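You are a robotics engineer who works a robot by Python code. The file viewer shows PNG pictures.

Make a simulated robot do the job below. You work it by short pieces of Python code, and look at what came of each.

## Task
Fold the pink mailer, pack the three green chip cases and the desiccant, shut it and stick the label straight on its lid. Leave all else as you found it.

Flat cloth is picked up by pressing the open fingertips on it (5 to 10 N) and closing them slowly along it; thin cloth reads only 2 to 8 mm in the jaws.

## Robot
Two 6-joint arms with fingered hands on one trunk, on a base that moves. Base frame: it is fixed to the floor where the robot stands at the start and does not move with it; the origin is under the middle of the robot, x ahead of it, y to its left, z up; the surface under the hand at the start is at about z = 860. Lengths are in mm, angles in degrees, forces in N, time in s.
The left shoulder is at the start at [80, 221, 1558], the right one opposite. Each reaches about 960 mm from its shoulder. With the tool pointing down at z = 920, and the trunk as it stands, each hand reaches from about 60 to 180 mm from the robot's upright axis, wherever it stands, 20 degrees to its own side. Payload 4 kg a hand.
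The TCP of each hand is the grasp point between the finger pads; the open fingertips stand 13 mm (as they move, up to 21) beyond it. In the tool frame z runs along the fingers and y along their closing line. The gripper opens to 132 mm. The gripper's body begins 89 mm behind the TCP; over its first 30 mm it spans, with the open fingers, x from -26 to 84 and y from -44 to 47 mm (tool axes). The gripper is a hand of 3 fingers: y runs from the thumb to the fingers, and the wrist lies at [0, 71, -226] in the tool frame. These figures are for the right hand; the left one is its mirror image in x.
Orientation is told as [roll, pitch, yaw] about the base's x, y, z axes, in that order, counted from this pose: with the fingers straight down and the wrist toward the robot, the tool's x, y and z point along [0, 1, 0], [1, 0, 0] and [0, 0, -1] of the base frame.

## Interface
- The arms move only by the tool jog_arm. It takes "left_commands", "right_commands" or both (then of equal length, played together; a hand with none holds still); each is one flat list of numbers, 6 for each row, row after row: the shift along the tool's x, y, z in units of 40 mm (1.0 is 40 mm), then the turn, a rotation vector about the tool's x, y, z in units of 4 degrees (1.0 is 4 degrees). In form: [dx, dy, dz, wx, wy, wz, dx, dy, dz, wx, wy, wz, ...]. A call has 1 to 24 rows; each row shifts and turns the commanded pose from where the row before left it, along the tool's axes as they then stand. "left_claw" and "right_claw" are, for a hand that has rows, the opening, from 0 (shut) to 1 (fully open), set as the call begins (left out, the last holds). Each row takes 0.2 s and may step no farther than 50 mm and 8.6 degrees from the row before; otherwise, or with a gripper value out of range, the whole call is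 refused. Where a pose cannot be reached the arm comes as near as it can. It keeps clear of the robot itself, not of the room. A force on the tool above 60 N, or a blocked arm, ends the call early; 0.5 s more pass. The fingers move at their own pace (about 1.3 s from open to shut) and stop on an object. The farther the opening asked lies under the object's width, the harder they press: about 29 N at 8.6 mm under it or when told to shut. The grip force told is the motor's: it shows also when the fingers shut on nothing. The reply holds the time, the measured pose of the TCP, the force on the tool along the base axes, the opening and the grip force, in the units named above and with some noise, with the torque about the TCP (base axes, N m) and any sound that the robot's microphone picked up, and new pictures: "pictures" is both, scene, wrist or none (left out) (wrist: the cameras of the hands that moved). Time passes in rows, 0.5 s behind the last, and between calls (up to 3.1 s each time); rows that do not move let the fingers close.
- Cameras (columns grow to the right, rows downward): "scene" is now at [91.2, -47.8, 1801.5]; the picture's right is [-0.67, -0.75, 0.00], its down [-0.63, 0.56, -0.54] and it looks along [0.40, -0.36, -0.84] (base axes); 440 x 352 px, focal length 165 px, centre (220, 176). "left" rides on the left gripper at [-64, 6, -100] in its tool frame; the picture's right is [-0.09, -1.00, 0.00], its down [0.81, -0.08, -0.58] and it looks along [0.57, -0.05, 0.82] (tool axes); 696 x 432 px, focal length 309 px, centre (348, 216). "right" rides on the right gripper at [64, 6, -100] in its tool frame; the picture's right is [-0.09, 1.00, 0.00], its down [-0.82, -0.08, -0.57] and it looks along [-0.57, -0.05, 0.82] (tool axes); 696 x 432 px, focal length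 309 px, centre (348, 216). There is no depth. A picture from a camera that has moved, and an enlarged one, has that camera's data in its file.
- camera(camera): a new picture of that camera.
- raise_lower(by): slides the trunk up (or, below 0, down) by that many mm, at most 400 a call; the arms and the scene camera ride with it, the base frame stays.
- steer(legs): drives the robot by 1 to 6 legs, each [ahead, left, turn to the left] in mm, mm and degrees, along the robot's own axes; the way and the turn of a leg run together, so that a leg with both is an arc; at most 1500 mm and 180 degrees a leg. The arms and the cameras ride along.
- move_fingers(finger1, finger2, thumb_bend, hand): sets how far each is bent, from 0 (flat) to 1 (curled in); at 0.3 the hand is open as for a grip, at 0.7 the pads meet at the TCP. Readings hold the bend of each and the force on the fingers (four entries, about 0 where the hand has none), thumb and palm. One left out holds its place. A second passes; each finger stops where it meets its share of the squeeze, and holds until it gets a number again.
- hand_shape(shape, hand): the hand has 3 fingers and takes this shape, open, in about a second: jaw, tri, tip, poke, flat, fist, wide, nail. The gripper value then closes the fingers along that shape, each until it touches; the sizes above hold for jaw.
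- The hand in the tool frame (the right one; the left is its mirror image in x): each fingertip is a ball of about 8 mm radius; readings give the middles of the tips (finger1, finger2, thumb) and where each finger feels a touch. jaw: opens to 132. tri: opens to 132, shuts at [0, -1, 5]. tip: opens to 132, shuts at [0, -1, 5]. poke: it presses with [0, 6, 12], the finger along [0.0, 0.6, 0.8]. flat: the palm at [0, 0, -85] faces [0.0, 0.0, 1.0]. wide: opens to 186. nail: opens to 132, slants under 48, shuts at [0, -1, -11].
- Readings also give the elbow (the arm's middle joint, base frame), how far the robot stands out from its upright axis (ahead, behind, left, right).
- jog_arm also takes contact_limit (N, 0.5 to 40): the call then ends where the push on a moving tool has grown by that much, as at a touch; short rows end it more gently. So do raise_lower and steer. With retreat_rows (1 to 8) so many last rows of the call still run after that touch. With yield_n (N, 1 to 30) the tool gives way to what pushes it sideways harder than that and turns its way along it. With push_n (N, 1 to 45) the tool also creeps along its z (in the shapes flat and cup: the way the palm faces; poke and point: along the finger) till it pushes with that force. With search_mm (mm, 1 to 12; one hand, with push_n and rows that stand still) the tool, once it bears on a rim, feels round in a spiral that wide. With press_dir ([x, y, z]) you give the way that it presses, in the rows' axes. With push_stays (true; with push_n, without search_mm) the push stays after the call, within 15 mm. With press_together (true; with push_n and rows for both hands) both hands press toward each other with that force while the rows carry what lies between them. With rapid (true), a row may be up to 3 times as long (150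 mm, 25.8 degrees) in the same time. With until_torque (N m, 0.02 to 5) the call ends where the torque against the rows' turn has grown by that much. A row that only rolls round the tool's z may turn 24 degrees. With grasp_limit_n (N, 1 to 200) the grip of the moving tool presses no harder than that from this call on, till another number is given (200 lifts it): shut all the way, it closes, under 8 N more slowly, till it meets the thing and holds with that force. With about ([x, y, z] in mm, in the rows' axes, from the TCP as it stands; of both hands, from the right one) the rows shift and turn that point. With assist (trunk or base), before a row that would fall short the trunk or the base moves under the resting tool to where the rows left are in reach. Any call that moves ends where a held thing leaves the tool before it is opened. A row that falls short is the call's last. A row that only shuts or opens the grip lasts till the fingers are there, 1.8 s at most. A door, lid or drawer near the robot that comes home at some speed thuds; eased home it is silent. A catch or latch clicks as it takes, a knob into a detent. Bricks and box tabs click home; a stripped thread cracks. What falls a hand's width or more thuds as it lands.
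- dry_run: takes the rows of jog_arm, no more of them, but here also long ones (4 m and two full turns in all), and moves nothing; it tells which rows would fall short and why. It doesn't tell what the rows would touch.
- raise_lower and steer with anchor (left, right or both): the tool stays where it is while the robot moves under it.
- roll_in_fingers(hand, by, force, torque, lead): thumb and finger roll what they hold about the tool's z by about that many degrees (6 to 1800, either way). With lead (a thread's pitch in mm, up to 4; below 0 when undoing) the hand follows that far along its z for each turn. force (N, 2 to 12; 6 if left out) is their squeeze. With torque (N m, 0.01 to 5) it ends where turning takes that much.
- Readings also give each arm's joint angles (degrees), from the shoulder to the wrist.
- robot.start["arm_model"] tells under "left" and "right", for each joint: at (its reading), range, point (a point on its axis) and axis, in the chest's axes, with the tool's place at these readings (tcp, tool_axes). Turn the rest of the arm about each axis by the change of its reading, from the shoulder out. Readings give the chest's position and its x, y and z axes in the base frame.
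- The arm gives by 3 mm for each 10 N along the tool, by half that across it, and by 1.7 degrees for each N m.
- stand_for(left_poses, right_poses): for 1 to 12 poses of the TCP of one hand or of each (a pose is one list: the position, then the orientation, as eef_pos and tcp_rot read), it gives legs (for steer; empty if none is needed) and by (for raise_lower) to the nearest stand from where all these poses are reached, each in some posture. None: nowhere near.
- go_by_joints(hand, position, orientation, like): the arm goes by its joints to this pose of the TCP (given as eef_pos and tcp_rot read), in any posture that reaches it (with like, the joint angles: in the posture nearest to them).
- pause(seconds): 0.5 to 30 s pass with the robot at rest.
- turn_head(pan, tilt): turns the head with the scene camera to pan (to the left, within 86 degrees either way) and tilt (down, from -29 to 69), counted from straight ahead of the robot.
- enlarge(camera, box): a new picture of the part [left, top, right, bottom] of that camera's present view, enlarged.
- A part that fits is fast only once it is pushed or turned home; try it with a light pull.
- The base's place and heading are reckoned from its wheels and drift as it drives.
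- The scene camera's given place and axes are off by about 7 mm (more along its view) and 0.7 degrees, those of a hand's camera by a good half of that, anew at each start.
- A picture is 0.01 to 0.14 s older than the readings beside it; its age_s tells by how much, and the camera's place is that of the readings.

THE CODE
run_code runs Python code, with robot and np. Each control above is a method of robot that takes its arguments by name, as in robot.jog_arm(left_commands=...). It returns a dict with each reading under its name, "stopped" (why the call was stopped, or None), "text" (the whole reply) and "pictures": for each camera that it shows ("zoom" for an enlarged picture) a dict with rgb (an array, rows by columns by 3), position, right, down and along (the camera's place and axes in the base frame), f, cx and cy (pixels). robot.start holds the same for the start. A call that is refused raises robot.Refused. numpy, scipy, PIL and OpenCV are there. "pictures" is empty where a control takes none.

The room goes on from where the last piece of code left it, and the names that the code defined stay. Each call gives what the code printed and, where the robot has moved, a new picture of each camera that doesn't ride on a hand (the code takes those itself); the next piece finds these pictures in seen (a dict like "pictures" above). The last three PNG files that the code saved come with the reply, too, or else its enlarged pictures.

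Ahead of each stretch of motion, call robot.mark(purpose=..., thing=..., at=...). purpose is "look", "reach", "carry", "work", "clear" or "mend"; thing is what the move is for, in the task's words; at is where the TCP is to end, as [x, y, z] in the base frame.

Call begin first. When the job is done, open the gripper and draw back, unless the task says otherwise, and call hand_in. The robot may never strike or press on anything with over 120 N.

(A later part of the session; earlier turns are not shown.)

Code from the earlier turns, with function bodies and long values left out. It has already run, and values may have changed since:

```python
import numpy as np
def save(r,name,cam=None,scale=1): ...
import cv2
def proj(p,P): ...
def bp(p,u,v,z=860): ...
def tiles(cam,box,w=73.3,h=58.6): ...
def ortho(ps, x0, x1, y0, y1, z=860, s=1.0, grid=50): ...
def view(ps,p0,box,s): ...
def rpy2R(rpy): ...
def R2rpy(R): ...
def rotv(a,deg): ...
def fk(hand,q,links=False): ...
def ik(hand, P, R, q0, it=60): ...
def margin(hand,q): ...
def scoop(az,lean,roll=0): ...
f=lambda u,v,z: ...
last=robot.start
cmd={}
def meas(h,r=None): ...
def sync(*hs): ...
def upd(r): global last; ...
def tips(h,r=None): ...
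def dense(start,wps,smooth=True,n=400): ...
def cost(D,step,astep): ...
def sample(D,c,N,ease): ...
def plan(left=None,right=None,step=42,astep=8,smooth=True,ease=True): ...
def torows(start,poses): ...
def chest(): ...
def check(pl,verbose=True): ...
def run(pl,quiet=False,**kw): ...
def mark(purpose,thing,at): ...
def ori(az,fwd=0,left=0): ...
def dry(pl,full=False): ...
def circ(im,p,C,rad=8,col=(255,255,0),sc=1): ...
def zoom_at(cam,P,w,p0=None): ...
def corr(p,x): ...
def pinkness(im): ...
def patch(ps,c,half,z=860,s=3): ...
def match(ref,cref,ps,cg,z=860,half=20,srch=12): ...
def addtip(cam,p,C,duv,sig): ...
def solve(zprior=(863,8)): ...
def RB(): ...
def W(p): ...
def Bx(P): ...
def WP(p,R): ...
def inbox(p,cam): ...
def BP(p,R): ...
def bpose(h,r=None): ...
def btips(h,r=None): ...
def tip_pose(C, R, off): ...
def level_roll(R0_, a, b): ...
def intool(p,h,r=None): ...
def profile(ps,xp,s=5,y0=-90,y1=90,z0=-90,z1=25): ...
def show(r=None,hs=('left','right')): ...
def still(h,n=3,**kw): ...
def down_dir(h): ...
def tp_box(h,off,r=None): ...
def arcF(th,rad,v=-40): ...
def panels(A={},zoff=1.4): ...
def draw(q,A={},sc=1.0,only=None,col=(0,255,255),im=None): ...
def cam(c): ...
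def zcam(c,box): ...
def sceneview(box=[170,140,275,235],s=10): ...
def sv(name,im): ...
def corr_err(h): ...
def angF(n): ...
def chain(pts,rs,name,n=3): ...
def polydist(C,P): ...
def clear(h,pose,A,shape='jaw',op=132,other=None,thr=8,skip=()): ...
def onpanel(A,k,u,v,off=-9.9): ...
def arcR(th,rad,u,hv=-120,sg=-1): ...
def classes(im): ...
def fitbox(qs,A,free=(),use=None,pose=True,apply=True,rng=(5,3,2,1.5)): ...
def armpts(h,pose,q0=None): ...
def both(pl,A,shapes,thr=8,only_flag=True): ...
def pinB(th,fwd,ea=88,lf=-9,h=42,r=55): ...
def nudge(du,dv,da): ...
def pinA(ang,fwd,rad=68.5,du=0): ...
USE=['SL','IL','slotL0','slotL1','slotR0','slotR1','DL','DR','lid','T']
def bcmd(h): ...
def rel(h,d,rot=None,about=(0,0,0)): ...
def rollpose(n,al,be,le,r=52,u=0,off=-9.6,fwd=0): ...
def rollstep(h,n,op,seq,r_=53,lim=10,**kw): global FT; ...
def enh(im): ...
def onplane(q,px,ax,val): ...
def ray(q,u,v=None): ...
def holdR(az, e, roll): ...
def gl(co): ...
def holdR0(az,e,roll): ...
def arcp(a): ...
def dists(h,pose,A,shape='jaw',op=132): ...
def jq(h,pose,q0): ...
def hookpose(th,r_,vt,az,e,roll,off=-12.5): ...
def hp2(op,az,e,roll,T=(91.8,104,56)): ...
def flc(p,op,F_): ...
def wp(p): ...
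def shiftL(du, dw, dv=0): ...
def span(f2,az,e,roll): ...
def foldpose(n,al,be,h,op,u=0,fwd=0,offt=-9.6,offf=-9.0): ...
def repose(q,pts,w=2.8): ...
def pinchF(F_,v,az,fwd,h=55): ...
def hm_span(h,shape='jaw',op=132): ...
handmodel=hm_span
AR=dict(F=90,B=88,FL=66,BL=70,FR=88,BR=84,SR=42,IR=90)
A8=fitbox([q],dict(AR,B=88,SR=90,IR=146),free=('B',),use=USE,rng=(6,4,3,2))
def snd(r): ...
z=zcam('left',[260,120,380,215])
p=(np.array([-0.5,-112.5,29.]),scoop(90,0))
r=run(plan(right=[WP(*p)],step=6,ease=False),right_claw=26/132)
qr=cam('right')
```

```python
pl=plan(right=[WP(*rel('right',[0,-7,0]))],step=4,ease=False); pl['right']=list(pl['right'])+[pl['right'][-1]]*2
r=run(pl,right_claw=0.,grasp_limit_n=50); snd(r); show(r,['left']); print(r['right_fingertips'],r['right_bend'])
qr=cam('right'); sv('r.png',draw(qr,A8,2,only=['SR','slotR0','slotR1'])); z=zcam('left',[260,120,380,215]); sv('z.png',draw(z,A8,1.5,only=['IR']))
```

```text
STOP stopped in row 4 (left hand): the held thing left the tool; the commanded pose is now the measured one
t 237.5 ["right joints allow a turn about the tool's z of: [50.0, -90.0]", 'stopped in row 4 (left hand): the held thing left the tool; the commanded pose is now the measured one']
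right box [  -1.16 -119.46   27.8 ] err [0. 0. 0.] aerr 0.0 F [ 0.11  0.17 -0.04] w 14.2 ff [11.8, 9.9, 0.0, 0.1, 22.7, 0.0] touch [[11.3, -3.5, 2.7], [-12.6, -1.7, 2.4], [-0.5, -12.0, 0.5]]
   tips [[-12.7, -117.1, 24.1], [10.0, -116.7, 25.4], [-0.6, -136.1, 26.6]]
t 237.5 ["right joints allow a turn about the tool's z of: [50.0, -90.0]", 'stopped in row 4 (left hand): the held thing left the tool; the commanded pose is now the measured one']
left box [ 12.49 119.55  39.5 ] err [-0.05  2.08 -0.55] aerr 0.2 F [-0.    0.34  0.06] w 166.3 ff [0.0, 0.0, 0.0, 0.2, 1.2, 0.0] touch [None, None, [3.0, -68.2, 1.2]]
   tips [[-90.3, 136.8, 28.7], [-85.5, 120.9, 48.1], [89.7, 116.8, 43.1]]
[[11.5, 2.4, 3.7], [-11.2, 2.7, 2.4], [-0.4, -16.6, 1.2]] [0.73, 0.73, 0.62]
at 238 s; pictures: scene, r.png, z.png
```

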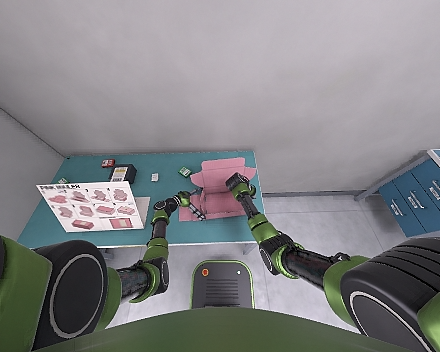

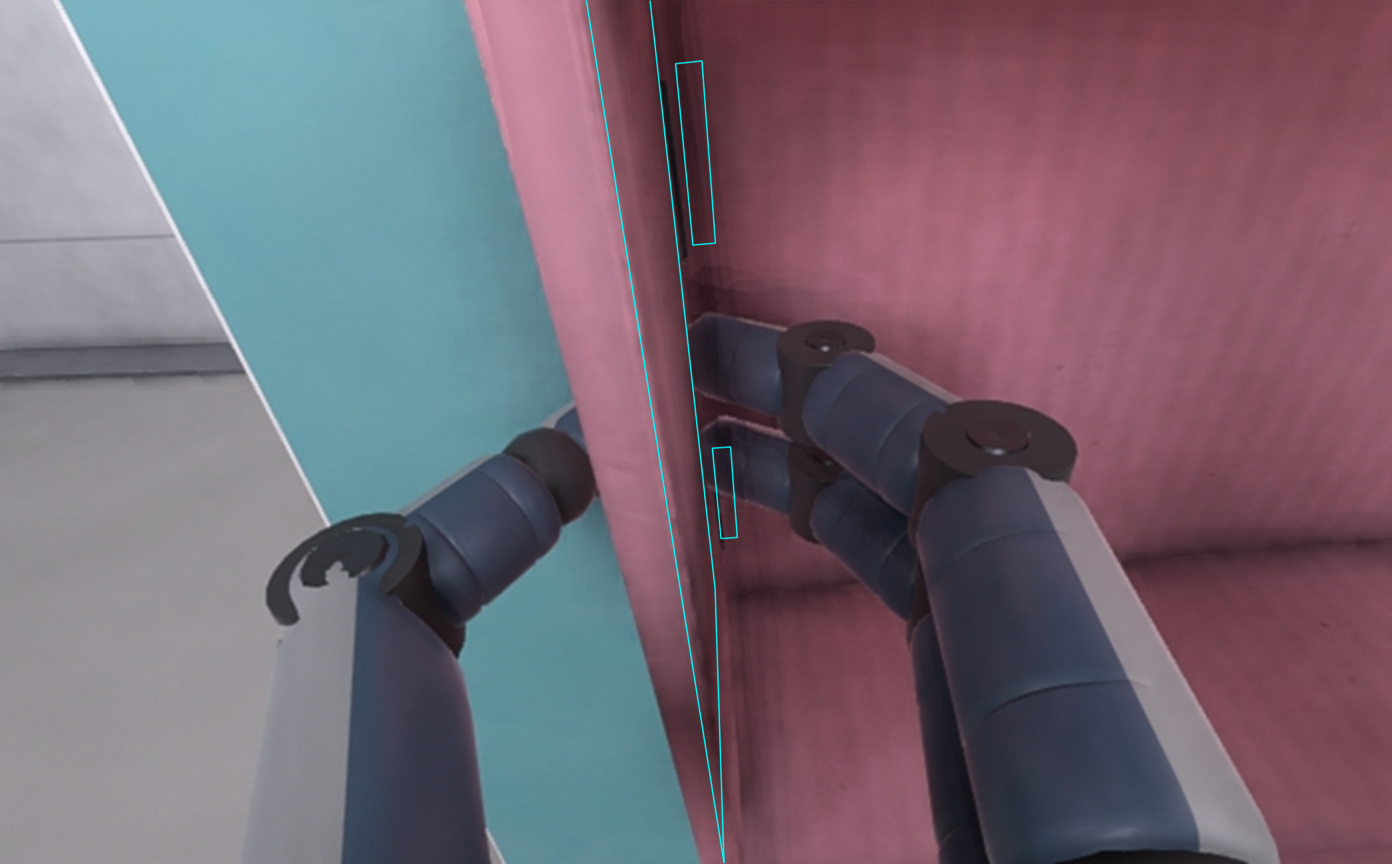

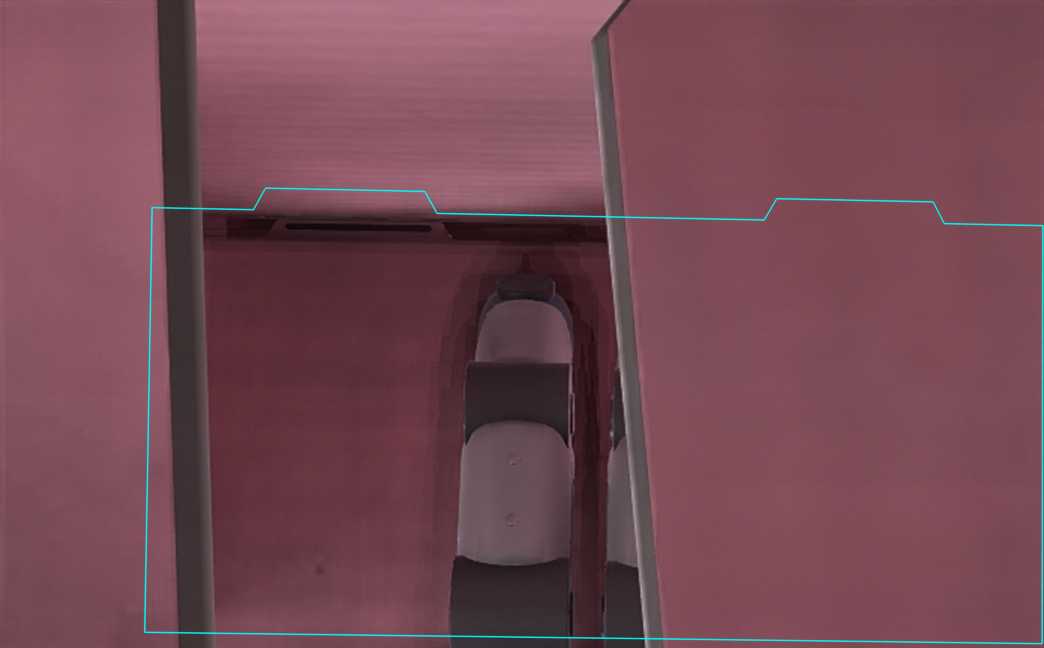

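```python
r=run(plan(right=[WP(*rel('right',[0,0,-9]))],step=3,ease=False)); snd(r); show(r,['left']); print(r['right_fingertips'],r['right_bend'])
qr=cam('right'); sv('r.png',draw(qr,A8,2,only=['SR','slotR0','slotR1'])); z=zcam('left',[260,120,380,215]); sv('z.png',draw(z,A8,1.5,only=['IR']))
```

```text
t 238.5 ["right joints allow a turn about the tool's z of: [70.0, -90.0]"]
right box [  -0.47 -119.04   24.3 ] err [0.69 0.42 5.5 ] aerr 0.2 F [-2.98 -0.89 13.6 ] w 14.4 ff [12.8, 11.6, 0.0, 0.1, 26.4, 0.0] touch [[10.5, -3.1, 2.7], [-11.5, -2.0, 0.9], [-0.2, -12.0, 0.9]]
   tips [[-12.7, -116.8, 20.4], [11.3, -116.2, 24.0], [-0.4, -137.7, 23.0]]
t 238.5 ["right joints allow a turn about the tool's z of: [70.0, -90.0]"]
left box [ 11.41 118.72  41.5 ] err [-1.12  1.25  1.45] aerr 0.2 F [ 1.05  1.63 -0.1 ] w 166.2 ff [0.0, 0.1, 0.0, 0.0, 1.5, 0.1] touch [None, None, [2.7, -67.8, 0.8]]
   tips [[-91.3, 136.2, 30.5], [-86.8, 119.9, 49.6], [88.8, 114.3, 45.0]]
[[12.2, 2.3, 3.8], [-11.8, 2.8, 0.3], [0.0, -18.7, 1.4]] [0.73, 0.73, 0.62]
at 238 s; pictures: scene, r.png, z.png
```

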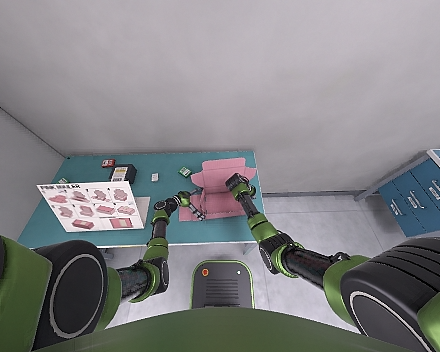

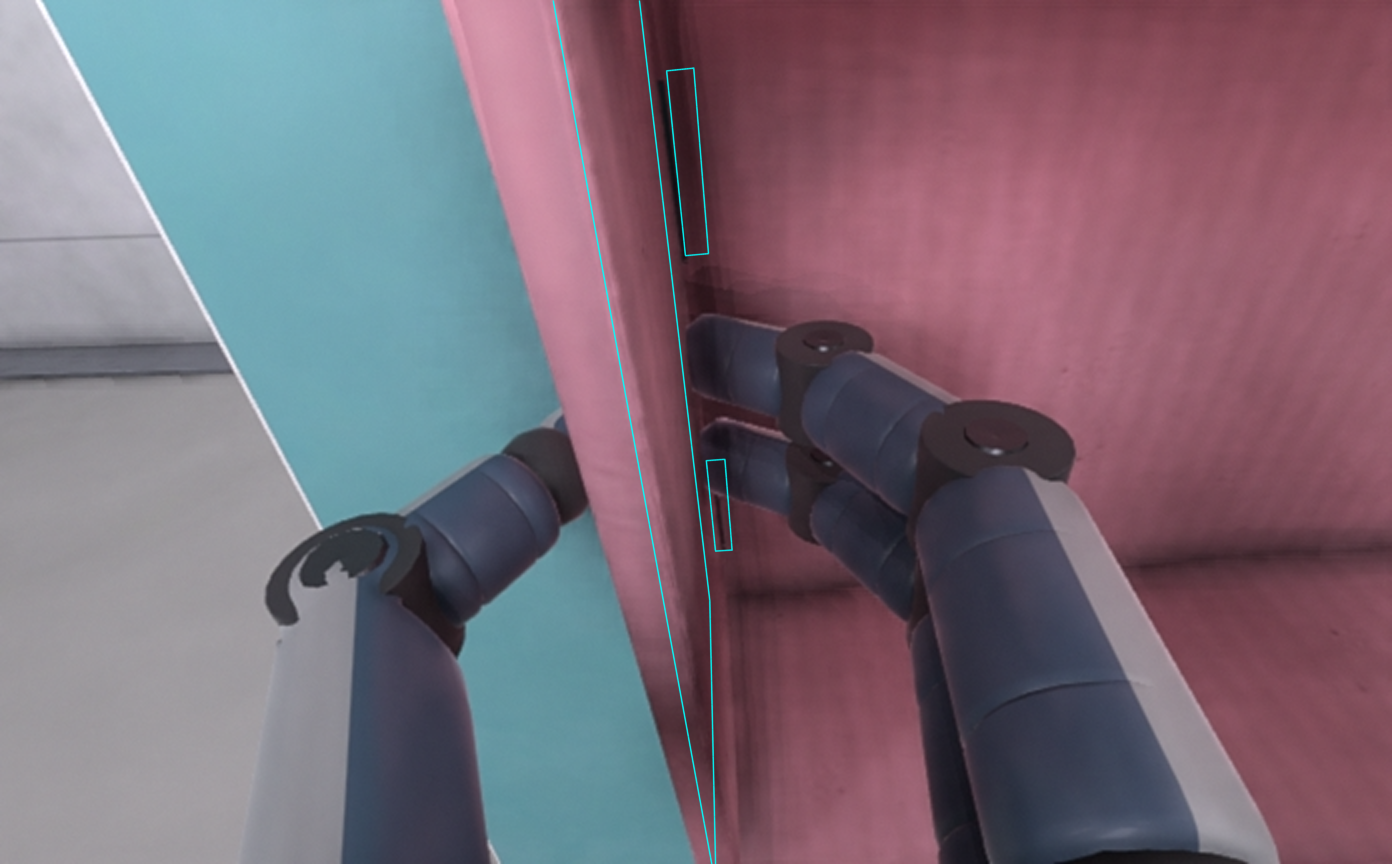

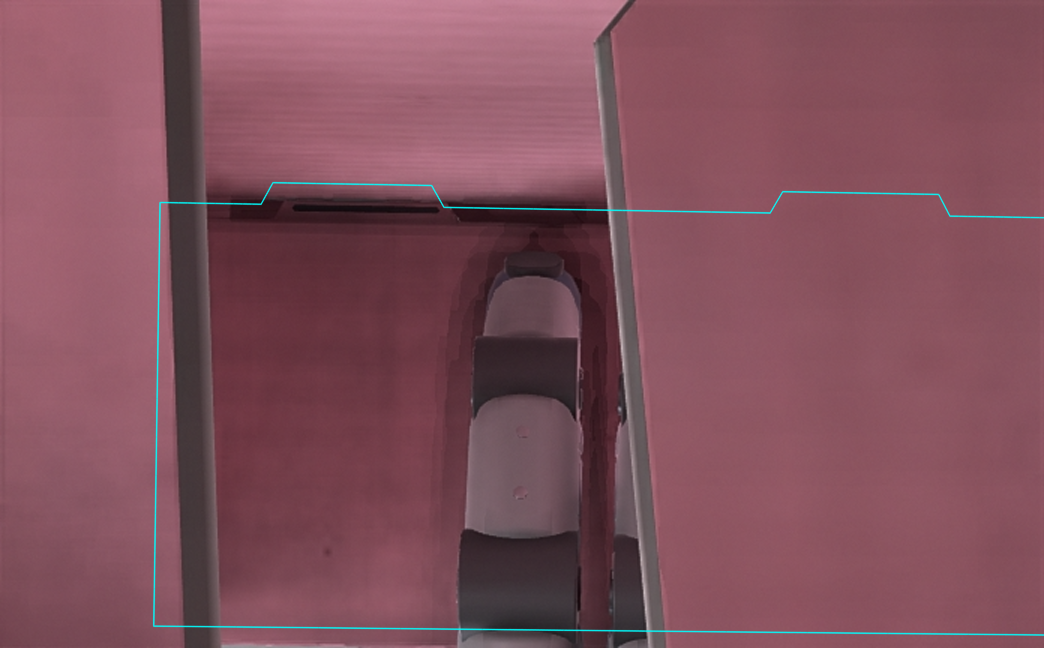

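```python
SV3=[170,135,290,240]
q=sceneview(SV3); A8=fitbox([q],dict(AR,B=85,F=85,SR=90,IR=180),free=('B',),use=USE,rng=(12,8,5,3,2))
q=sceneview(SV3); ql=cam('left'); qr=cam('right'); show()
sv('s.png',draw(q,A8)); sv('l.png',draw(ql,A8,2,only=['F','B','FL','BL','SL','slotL0','slotL1','DL'])); sv('r.png',draw(qr,A8,2,only=['SR','IR','slotR0','slotR1','B']))
```

```text
fit n [208] rms 0.74 pose [-2.83 -5.9   1.63] {'B': 83.7}
t 238.5 ["right joints allow a turn about the tool's z of: [70.0, -90.0]"]
left box [ 17.78 124.16  41.5 ] err [-1.09  1.28  1.45] aerr 0.2 F [ 1.1  1.6 -0.1] w 166.2 ff [0.0, 0.1, 0.0, 0.0, 1.5, 0.1] touch [None, None, [2.7, -67.8, 0.8]]
   tips [[-84.4, 144.5, 30.5], [-80.4, 128.2, 49.6], [95.0, 117.6, 45.0]]
right box [  -0.86 -113.16   24.3 ] err [0.7 0.4 5.5] aerr 0.2 F [-3.  -0.8 13.6] w 14.4 ff [12.8, 11.6, 0.0, 0.1, 26.4, 0.0] touch [[10.5, -3.1, 2.7], [-11.5, -2.0, 0.9], [-0.2, -12.0, 0.9]]
   tips [[-13.0, -110.6, 20.4], [11.0, -110.6, 24.0], [-1.3, -131.9, 23.0]]
at 238 s; pictures: s.png, l.png, r.png
```

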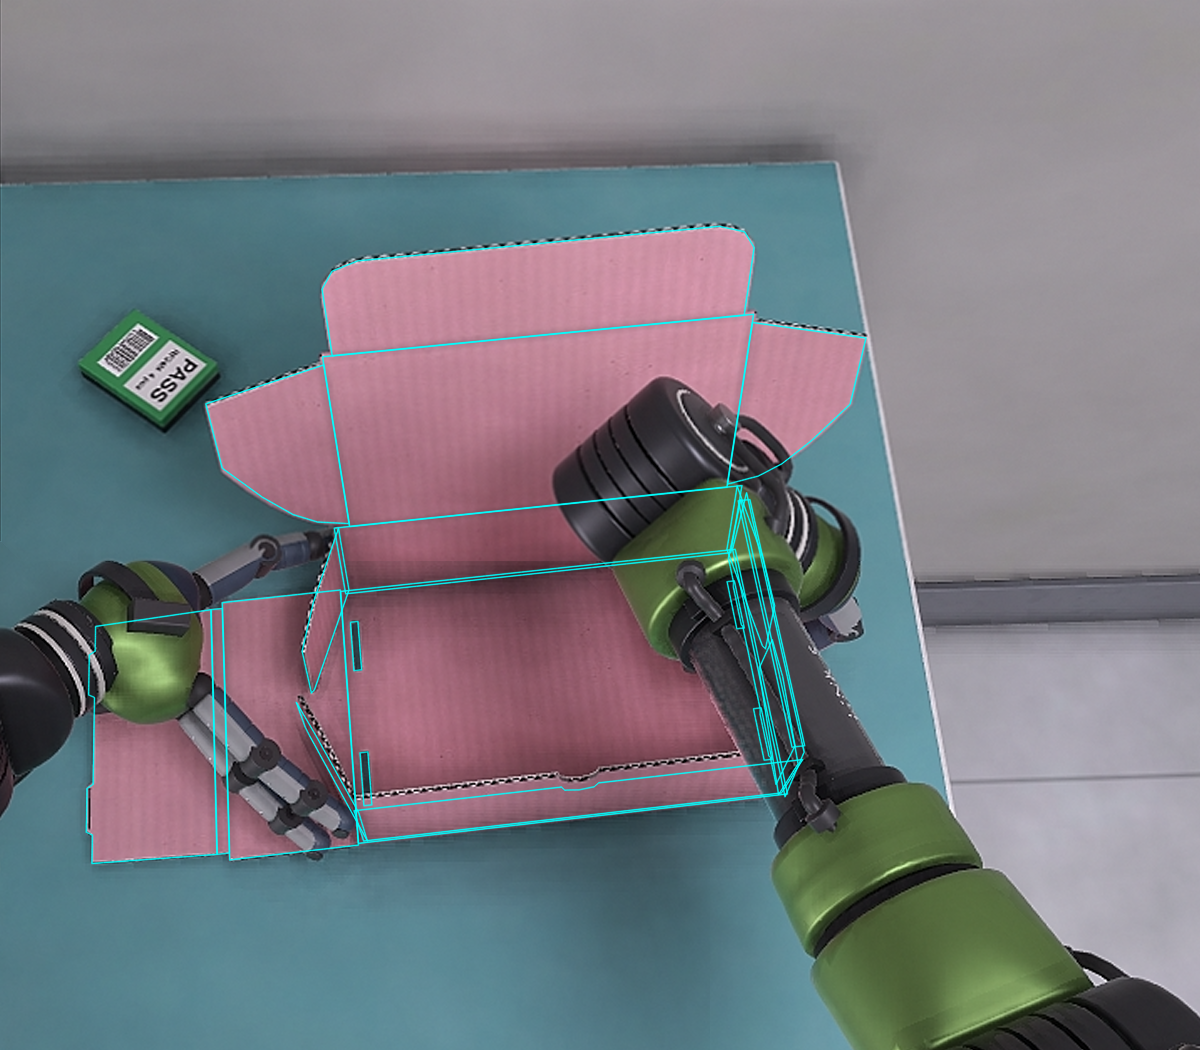

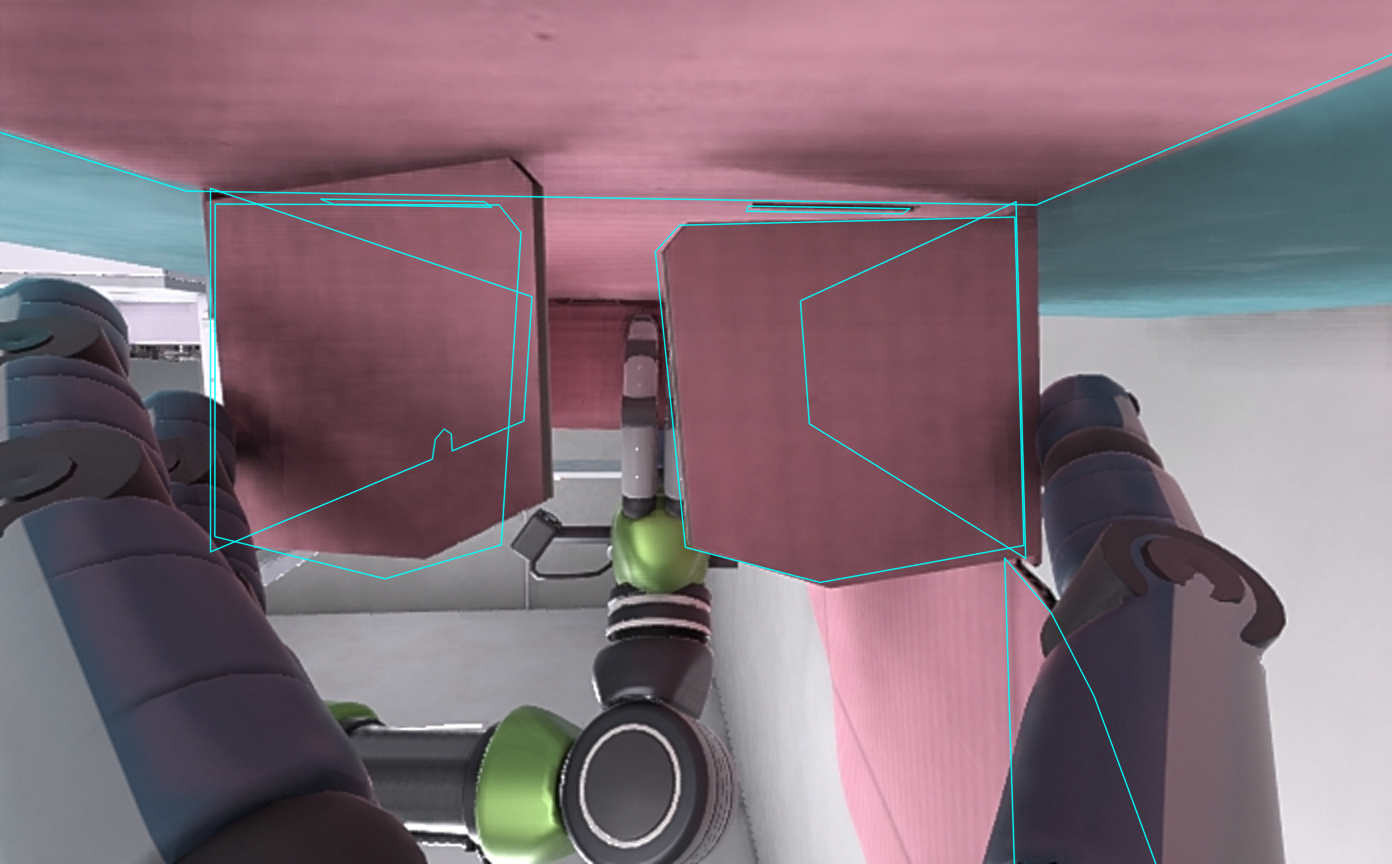

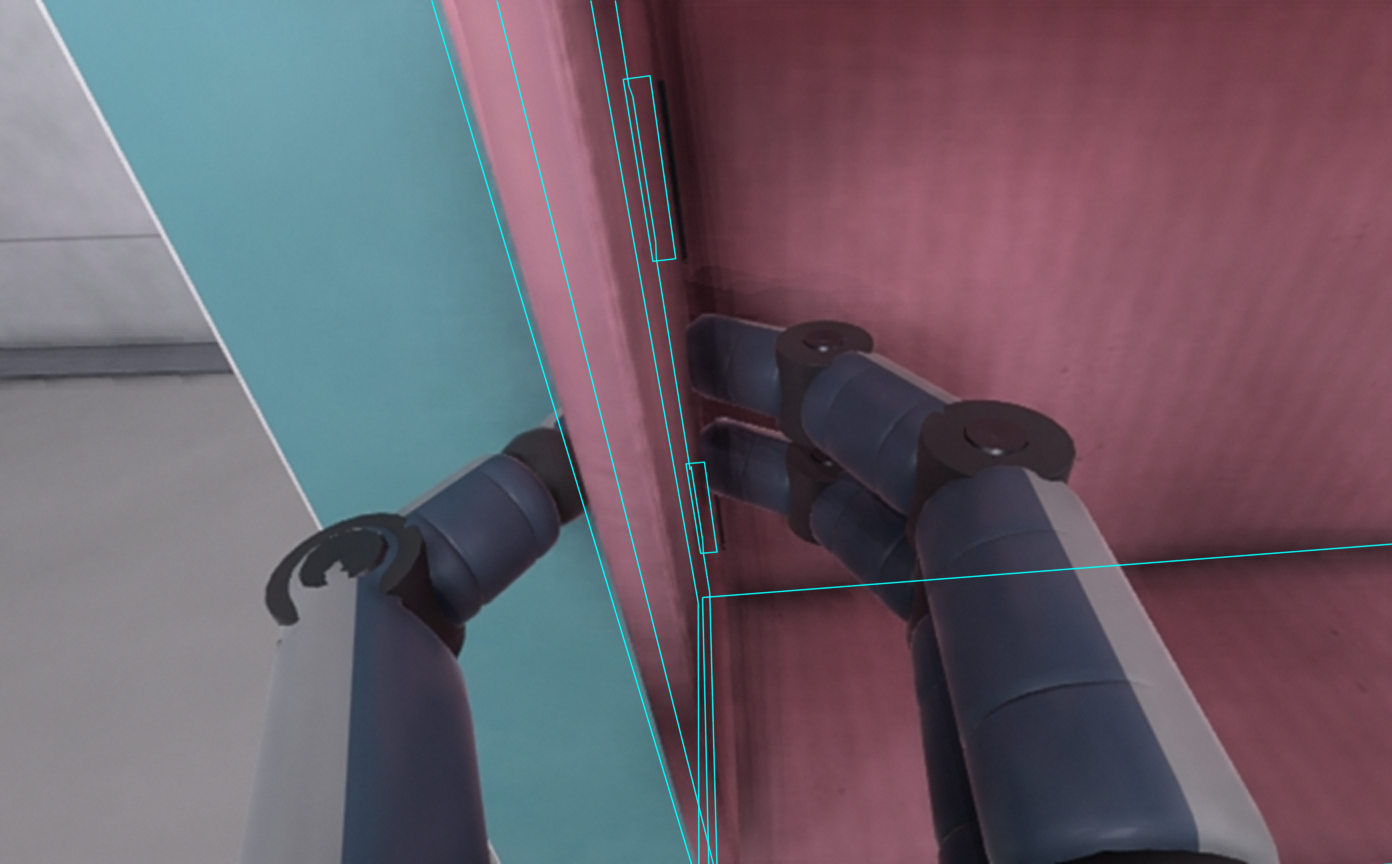

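```python
r=upd(robot.move_fingers(finger2=0.0,hand='left')); T=np.array(r['left_fingertips']); print(T, btips('left').round(1))
P,R=bcmd('left'); th=P+R@T[2]; bt=btips('left')
p=rel('left',np.array([91.0,114.5,45])-bt[2]*[1,1,0]-[0,0,45],rotv([0,0,1],2.0),T[2]); print(p[0]+p[1]@T[1],p[0]+p[1]@T[2])
mark('work','pink mailer',W(p[0]))
pl=plan(left=[WP(*p)],right=[cmd['right']],step=3,ease=False)
r=run(pl,grasp_limit_n=20); snd(r)
if not r['stopped']:
    r=upd(robot.move_fingers(finger2=0.085,hand='left')); snd(r); show(r)
q=sceneview(SV3); A8=fitbox([q],dict(A8,B=87,F=89),free=('B',),use=USE,rng=(12,8,5,3,2))
q=sceneview(SV3); sv('s.png',draw(q,A8)); z=zcam('left',[260,120,380,215]); sv('z.png',draw(z,A8,1.5,only=['IR']))
```

```text
[[-11.8 103.3 -13.1]
 [ 12.4 102.8 -12.7]
 [  0.3 -75.5   3.5]] [[-84.  144.3  29.8]
 [-85.2 132.8  51. ]
 [ 93.5 118.3  44. ]]
[-87.42 121.64  50.52] [ 91.69 113.43  43.37]
t 240.6 ["left joints allow a turn about the tool's z of: [70.0, -10.0]", "right joints allow a turn about the tool's z of: [70.0, -90.0]"]
left box [ 15.79 119.16  40.7 ] err [-0.45  2.72  0.65] aerr 0.2 F [2.1 3.3 0.1] w 167.6 ff [0.0, 0.1, 0.1, 0.0, 3.3, 0.0] touch [None, None, [2.8, -69.1, -0.9]]
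   tips [[-87.1, 135.8, 29.7], [-87.9, 124.2, 50.9], [93.6, 116.5, 44.2]]
right box [  -0.76 -112.76   24.3 ] err [0.8 0.8 5.5] aerr 0.3 F [-3.6 -2.6 13.4] w 14.5 ff [8.1, 8.7, 0.0, 0.1, 18.4, 0.0] touch [[10.5, -2.7, 2.8], [-11.9, -2.7, 0.3], [0.1, -12.3, 1.7]]
   tips [[-12.9, -110.2, 20.4], [11.1, -110.2, 24.0], [-1.1, -131.1, 22.1]]
t 241.6 []
left box [ 15.29 120.56  40.1 ] err [-0.96  4.12  0.05] aerr 0.2 F [1.32 3.72 0.6 ] w 168.4 ff [0.0, 3.1, 0.0, 0.0, 3.6, 0.0] touch [None, [12.4, 94.1, -7.2], [1.8, -70.1, -1.2]]
   tips [[-87.6, 137.5, 29.4], [-84.9, 122.5, 49.2], [94.3, 119.0, 44.4]]
right box [  -0.76 -112.76   24.3 ] err [0.8 0.8 5.5] aerr 0.3 F [-3.6  -2.26 12.88] w 14.5 ff [7.7, 8.7, 0.0, 0.1, 18.4, 0.0] touch [[11.0, -3.5, 3.3], [-11.6, -3.4, 1.1], [0.0, -12.4, 2.4]]
   tips [[-12.9, -110.2, 20.4], [11.1, -110.2, 24.0], [-1.1, -131.1, 22.1]]
fit n [200] rms 0.71 pose [ 0.09 -0.14 -0.  ] {'B': 83.8}
at 242 s; pictures: scene, s.png, z.png
```

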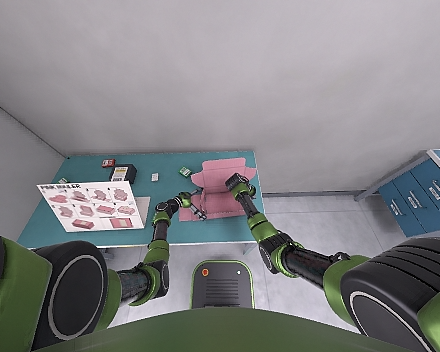

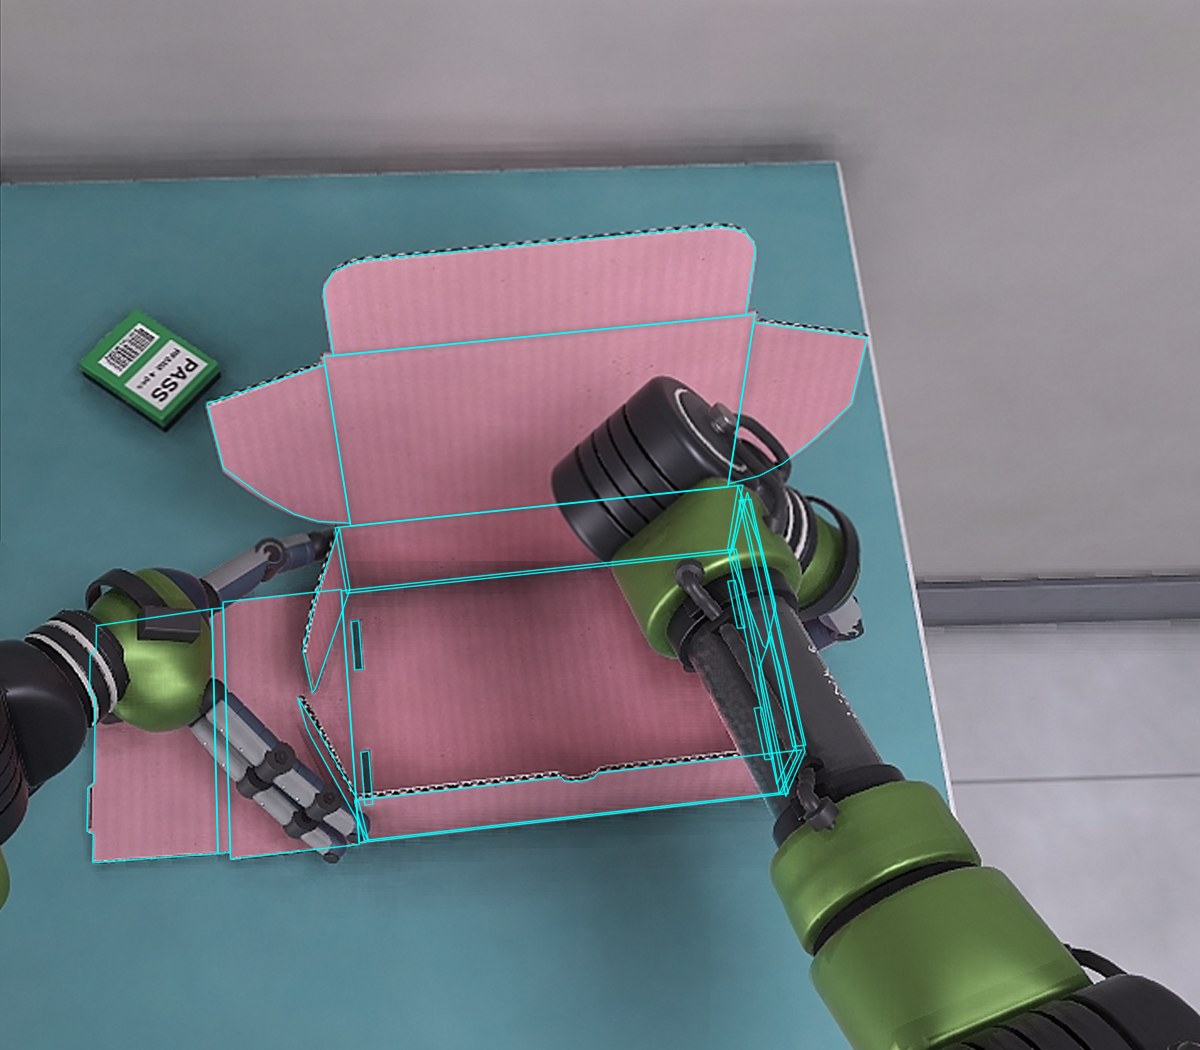

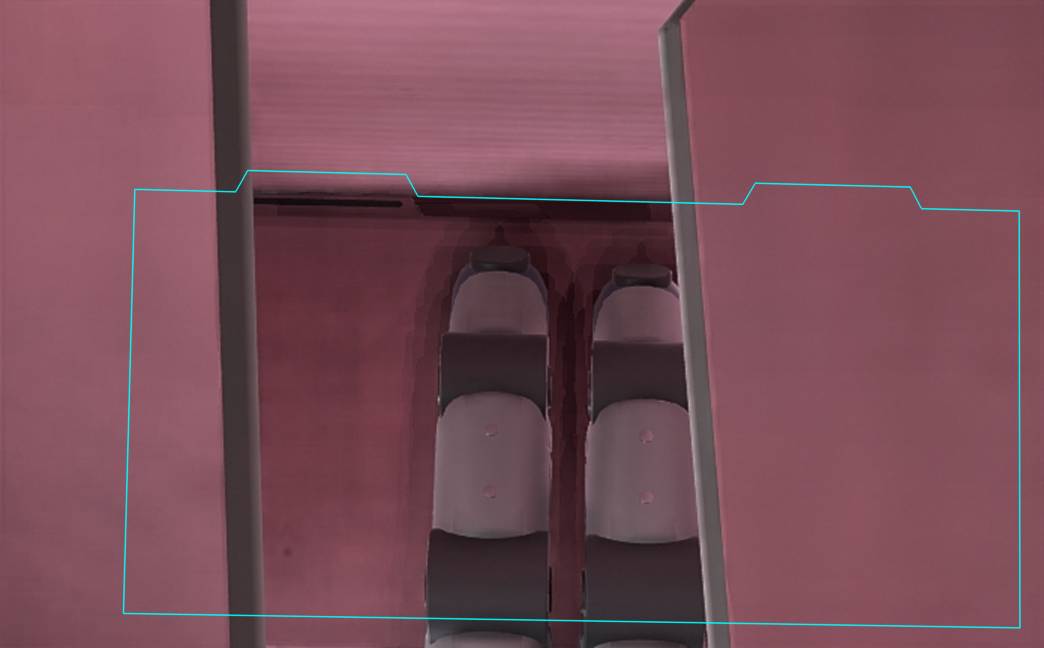

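```python
import inspect
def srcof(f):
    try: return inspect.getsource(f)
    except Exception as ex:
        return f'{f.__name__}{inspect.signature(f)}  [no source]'
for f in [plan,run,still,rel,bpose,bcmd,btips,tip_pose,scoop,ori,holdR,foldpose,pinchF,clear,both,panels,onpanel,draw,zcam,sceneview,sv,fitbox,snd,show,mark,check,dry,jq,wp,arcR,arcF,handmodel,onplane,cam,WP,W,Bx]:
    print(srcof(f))
print(last['text'])
```

```text
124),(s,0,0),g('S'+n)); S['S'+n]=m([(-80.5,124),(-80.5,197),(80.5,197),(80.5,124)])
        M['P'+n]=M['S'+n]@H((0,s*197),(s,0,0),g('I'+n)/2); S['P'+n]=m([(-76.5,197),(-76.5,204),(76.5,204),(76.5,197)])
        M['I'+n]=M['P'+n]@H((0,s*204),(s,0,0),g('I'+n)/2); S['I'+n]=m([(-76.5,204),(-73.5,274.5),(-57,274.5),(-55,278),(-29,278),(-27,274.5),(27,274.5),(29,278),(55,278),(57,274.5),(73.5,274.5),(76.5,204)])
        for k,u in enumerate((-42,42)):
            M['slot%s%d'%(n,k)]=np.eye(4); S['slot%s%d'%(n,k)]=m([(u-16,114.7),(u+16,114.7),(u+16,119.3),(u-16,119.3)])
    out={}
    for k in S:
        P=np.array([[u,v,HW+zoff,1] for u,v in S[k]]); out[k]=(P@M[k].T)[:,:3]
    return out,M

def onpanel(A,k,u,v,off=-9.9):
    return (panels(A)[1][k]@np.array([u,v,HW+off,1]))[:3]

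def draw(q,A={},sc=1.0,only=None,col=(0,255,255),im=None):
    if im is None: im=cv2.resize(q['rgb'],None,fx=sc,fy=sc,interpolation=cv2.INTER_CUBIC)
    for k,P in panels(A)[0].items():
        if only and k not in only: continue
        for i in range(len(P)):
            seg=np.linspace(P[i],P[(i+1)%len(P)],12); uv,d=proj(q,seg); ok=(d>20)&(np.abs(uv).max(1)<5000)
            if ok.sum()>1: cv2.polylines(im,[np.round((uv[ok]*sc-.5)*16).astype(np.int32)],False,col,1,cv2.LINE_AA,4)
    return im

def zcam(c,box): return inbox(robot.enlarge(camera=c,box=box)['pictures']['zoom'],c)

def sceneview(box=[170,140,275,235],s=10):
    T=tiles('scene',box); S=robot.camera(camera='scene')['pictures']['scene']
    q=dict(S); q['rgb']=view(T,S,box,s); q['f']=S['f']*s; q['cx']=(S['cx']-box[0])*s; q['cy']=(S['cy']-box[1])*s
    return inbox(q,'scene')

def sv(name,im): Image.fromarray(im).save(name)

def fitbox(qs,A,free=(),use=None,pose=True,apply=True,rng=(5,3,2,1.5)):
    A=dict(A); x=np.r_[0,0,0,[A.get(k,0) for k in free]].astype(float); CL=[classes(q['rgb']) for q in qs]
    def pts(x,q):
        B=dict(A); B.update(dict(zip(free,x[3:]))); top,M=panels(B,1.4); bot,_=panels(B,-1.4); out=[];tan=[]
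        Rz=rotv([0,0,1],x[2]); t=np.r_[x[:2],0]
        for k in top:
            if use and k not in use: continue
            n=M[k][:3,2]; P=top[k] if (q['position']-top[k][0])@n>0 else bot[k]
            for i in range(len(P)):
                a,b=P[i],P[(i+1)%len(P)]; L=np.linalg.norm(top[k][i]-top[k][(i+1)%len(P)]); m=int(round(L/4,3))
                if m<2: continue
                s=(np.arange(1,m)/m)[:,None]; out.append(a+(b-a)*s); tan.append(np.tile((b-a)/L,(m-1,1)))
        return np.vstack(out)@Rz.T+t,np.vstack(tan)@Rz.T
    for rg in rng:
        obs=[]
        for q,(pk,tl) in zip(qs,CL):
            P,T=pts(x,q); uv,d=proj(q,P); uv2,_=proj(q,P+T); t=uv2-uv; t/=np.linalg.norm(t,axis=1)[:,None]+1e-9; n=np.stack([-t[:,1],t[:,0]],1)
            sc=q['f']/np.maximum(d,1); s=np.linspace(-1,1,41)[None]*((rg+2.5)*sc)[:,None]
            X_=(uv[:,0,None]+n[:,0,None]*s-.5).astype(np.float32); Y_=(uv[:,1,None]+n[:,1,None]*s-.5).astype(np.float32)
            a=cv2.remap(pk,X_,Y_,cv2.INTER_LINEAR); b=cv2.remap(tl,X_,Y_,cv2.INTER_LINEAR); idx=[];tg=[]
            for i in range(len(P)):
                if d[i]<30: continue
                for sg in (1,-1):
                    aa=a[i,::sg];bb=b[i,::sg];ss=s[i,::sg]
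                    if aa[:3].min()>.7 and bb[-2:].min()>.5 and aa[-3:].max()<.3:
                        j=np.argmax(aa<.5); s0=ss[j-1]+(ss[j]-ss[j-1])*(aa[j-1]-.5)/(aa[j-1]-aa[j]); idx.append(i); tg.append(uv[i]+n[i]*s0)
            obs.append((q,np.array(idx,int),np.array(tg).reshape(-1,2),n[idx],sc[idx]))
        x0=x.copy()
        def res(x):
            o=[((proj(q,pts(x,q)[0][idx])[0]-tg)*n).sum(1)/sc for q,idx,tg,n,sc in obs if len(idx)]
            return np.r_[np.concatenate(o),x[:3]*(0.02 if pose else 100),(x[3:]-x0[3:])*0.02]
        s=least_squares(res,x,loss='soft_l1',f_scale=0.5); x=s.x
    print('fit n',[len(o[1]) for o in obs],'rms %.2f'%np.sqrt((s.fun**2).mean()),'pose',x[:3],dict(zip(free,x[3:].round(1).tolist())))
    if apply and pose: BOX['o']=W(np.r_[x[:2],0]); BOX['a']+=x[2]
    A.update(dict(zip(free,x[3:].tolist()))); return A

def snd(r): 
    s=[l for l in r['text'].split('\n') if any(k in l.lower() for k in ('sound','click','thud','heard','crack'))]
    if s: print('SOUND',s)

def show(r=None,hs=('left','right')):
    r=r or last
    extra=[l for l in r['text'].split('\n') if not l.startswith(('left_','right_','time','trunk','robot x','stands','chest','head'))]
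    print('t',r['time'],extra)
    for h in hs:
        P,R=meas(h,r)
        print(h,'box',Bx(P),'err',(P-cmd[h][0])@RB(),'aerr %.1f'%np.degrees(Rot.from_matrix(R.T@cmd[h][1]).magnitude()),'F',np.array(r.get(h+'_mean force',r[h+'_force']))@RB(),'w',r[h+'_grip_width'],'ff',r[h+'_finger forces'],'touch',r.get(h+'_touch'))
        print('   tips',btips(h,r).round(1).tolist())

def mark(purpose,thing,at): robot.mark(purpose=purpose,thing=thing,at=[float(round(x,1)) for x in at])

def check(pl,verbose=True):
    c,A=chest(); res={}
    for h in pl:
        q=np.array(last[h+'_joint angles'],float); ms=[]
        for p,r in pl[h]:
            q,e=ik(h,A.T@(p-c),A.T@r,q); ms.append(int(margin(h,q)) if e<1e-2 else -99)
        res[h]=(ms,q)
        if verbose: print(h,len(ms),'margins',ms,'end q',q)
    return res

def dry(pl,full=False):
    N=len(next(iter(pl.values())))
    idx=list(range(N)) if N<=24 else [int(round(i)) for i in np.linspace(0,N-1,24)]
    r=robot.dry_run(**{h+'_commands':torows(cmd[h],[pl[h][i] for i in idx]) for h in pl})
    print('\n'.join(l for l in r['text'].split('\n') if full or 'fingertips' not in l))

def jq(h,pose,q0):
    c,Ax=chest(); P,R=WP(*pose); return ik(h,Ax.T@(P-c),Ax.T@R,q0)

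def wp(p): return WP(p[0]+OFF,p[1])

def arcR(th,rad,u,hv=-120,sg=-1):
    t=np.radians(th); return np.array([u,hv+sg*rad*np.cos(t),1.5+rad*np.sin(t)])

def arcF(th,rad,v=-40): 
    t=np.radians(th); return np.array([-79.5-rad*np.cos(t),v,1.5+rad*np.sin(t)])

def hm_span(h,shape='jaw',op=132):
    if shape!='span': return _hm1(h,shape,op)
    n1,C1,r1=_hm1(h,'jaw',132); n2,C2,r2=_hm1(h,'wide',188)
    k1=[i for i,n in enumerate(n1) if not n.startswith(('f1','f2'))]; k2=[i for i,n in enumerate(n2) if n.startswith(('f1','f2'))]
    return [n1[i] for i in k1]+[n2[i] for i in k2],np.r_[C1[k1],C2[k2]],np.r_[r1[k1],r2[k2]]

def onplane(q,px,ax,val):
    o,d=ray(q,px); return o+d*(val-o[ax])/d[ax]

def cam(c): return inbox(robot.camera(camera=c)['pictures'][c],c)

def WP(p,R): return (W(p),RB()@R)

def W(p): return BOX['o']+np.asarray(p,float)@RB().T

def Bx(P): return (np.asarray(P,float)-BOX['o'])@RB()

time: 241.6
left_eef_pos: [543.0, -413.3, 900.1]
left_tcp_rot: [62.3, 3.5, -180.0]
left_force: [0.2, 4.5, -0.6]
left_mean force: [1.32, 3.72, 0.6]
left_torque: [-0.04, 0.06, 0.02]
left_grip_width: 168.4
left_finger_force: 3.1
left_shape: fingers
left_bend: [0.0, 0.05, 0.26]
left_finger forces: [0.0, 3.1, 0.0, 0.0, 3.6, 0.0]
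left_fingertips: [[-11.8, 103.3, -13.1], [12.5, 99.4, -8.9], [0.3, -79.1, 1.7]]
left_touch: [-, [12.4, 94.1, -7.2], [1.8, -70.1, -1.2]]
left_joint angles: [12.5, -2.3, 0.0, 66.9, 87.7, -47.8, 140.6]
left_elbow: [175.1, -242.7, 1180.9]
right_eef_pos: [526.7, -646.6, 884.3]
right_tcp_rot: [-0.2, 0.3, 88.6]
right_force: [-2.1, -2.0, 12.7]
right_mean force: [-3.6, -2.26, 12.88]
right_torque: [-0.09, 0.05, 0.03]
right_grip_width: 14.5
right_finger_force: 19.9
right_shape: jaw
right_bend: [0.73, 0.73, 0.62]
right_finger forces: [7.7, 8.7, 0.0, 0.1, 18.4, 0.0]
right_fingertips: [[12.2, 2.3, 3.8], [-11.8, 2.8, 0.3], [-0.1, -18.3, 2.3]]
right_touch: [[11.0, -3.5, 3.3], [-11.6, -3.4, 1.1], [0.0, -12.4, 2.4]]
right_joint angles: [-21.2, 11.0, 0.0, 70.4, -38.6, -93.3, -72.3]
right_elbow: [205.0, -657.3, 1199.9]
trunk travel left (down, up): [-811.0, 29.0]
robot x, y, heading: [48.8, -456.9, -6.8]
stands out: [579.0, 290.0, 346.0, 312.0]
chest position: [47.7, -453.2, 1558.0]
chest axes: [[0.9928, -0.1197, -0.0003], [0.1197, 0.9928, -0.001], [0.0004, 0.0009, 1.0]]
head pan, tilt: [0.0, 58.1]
at 242 s; pictures: none, as the robot has not moved
```

```python
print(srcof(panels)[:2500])
ql=cam('left'); qr=cam('right'); qs=sceneview(SV3,8)
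sv('a.png',cv2.resize(ql['rgb'],None,fx=2,fy=2,interpolation=cv2.INTER_CUBIC)); sv('b.png',cv2.resize(qr['rgb'],None,fx=2,fy=2,interpolation=cv2.INTER_CUBIC)); sv('c.png',qs['rgb'])
```

```text
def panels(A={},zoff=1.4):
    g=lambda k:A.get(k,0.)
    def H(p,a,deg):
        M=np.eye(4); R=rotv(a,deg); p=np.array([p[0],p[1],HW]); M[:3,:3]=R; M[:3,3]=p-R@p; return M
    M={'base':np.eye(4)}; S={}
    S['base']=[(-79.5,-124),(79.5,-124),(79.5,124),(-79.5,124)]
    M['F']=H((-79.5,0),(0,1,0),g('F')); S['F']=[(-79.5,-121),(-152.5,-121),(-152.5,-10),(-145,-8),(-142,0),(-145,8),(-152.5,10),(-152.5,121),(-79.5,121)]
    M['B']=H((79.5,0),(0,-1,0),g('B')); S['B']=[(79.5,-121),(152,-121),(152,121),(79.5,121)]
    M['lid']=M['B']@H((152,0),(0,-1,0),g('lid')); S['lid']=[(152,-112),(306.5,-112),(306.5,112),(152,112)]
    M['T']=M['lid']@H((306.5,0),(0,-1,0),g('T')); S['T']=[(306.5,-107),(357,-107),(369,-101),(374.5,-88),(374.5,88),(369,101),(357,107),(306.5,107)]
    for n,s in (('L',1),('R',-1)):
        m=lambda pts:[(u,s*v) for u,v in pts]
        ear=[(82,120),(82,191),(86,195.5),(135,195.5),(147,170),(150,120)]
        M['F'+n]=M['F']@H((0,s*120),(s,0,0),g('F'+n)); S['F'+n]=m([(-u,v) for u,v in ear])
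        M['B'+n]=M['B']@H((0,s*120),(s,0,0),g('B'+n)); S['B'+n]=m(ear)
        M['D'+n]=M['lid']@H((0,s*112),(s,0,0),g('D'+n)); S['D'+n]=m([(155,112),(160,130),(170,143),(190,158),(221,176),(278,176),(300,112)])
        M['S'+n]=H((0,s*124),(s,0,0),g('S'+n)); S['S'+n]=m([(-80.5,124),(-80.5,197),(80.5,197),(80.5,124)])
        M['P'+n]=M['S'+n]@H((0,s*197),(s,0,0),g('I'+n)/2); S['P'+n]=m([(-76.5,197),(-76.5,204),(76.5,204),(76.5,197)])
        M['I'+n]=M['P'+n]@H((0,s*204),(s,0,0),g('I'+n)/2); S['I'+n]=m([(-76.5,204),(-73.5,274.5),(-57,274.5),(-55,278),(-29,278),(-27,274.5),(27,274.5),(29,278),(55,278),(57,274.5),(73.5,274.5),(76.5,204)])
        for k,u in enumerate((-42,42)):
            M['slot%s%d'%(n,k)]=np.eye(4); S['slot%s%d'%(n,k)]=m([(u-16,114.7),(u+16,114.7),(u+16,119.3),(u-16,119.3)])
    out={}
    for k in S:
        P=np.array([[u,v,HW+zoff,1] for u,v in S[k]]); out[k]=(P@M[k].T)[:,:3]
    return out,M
at 242 s; pictures: a.png, b.png, c.png
```

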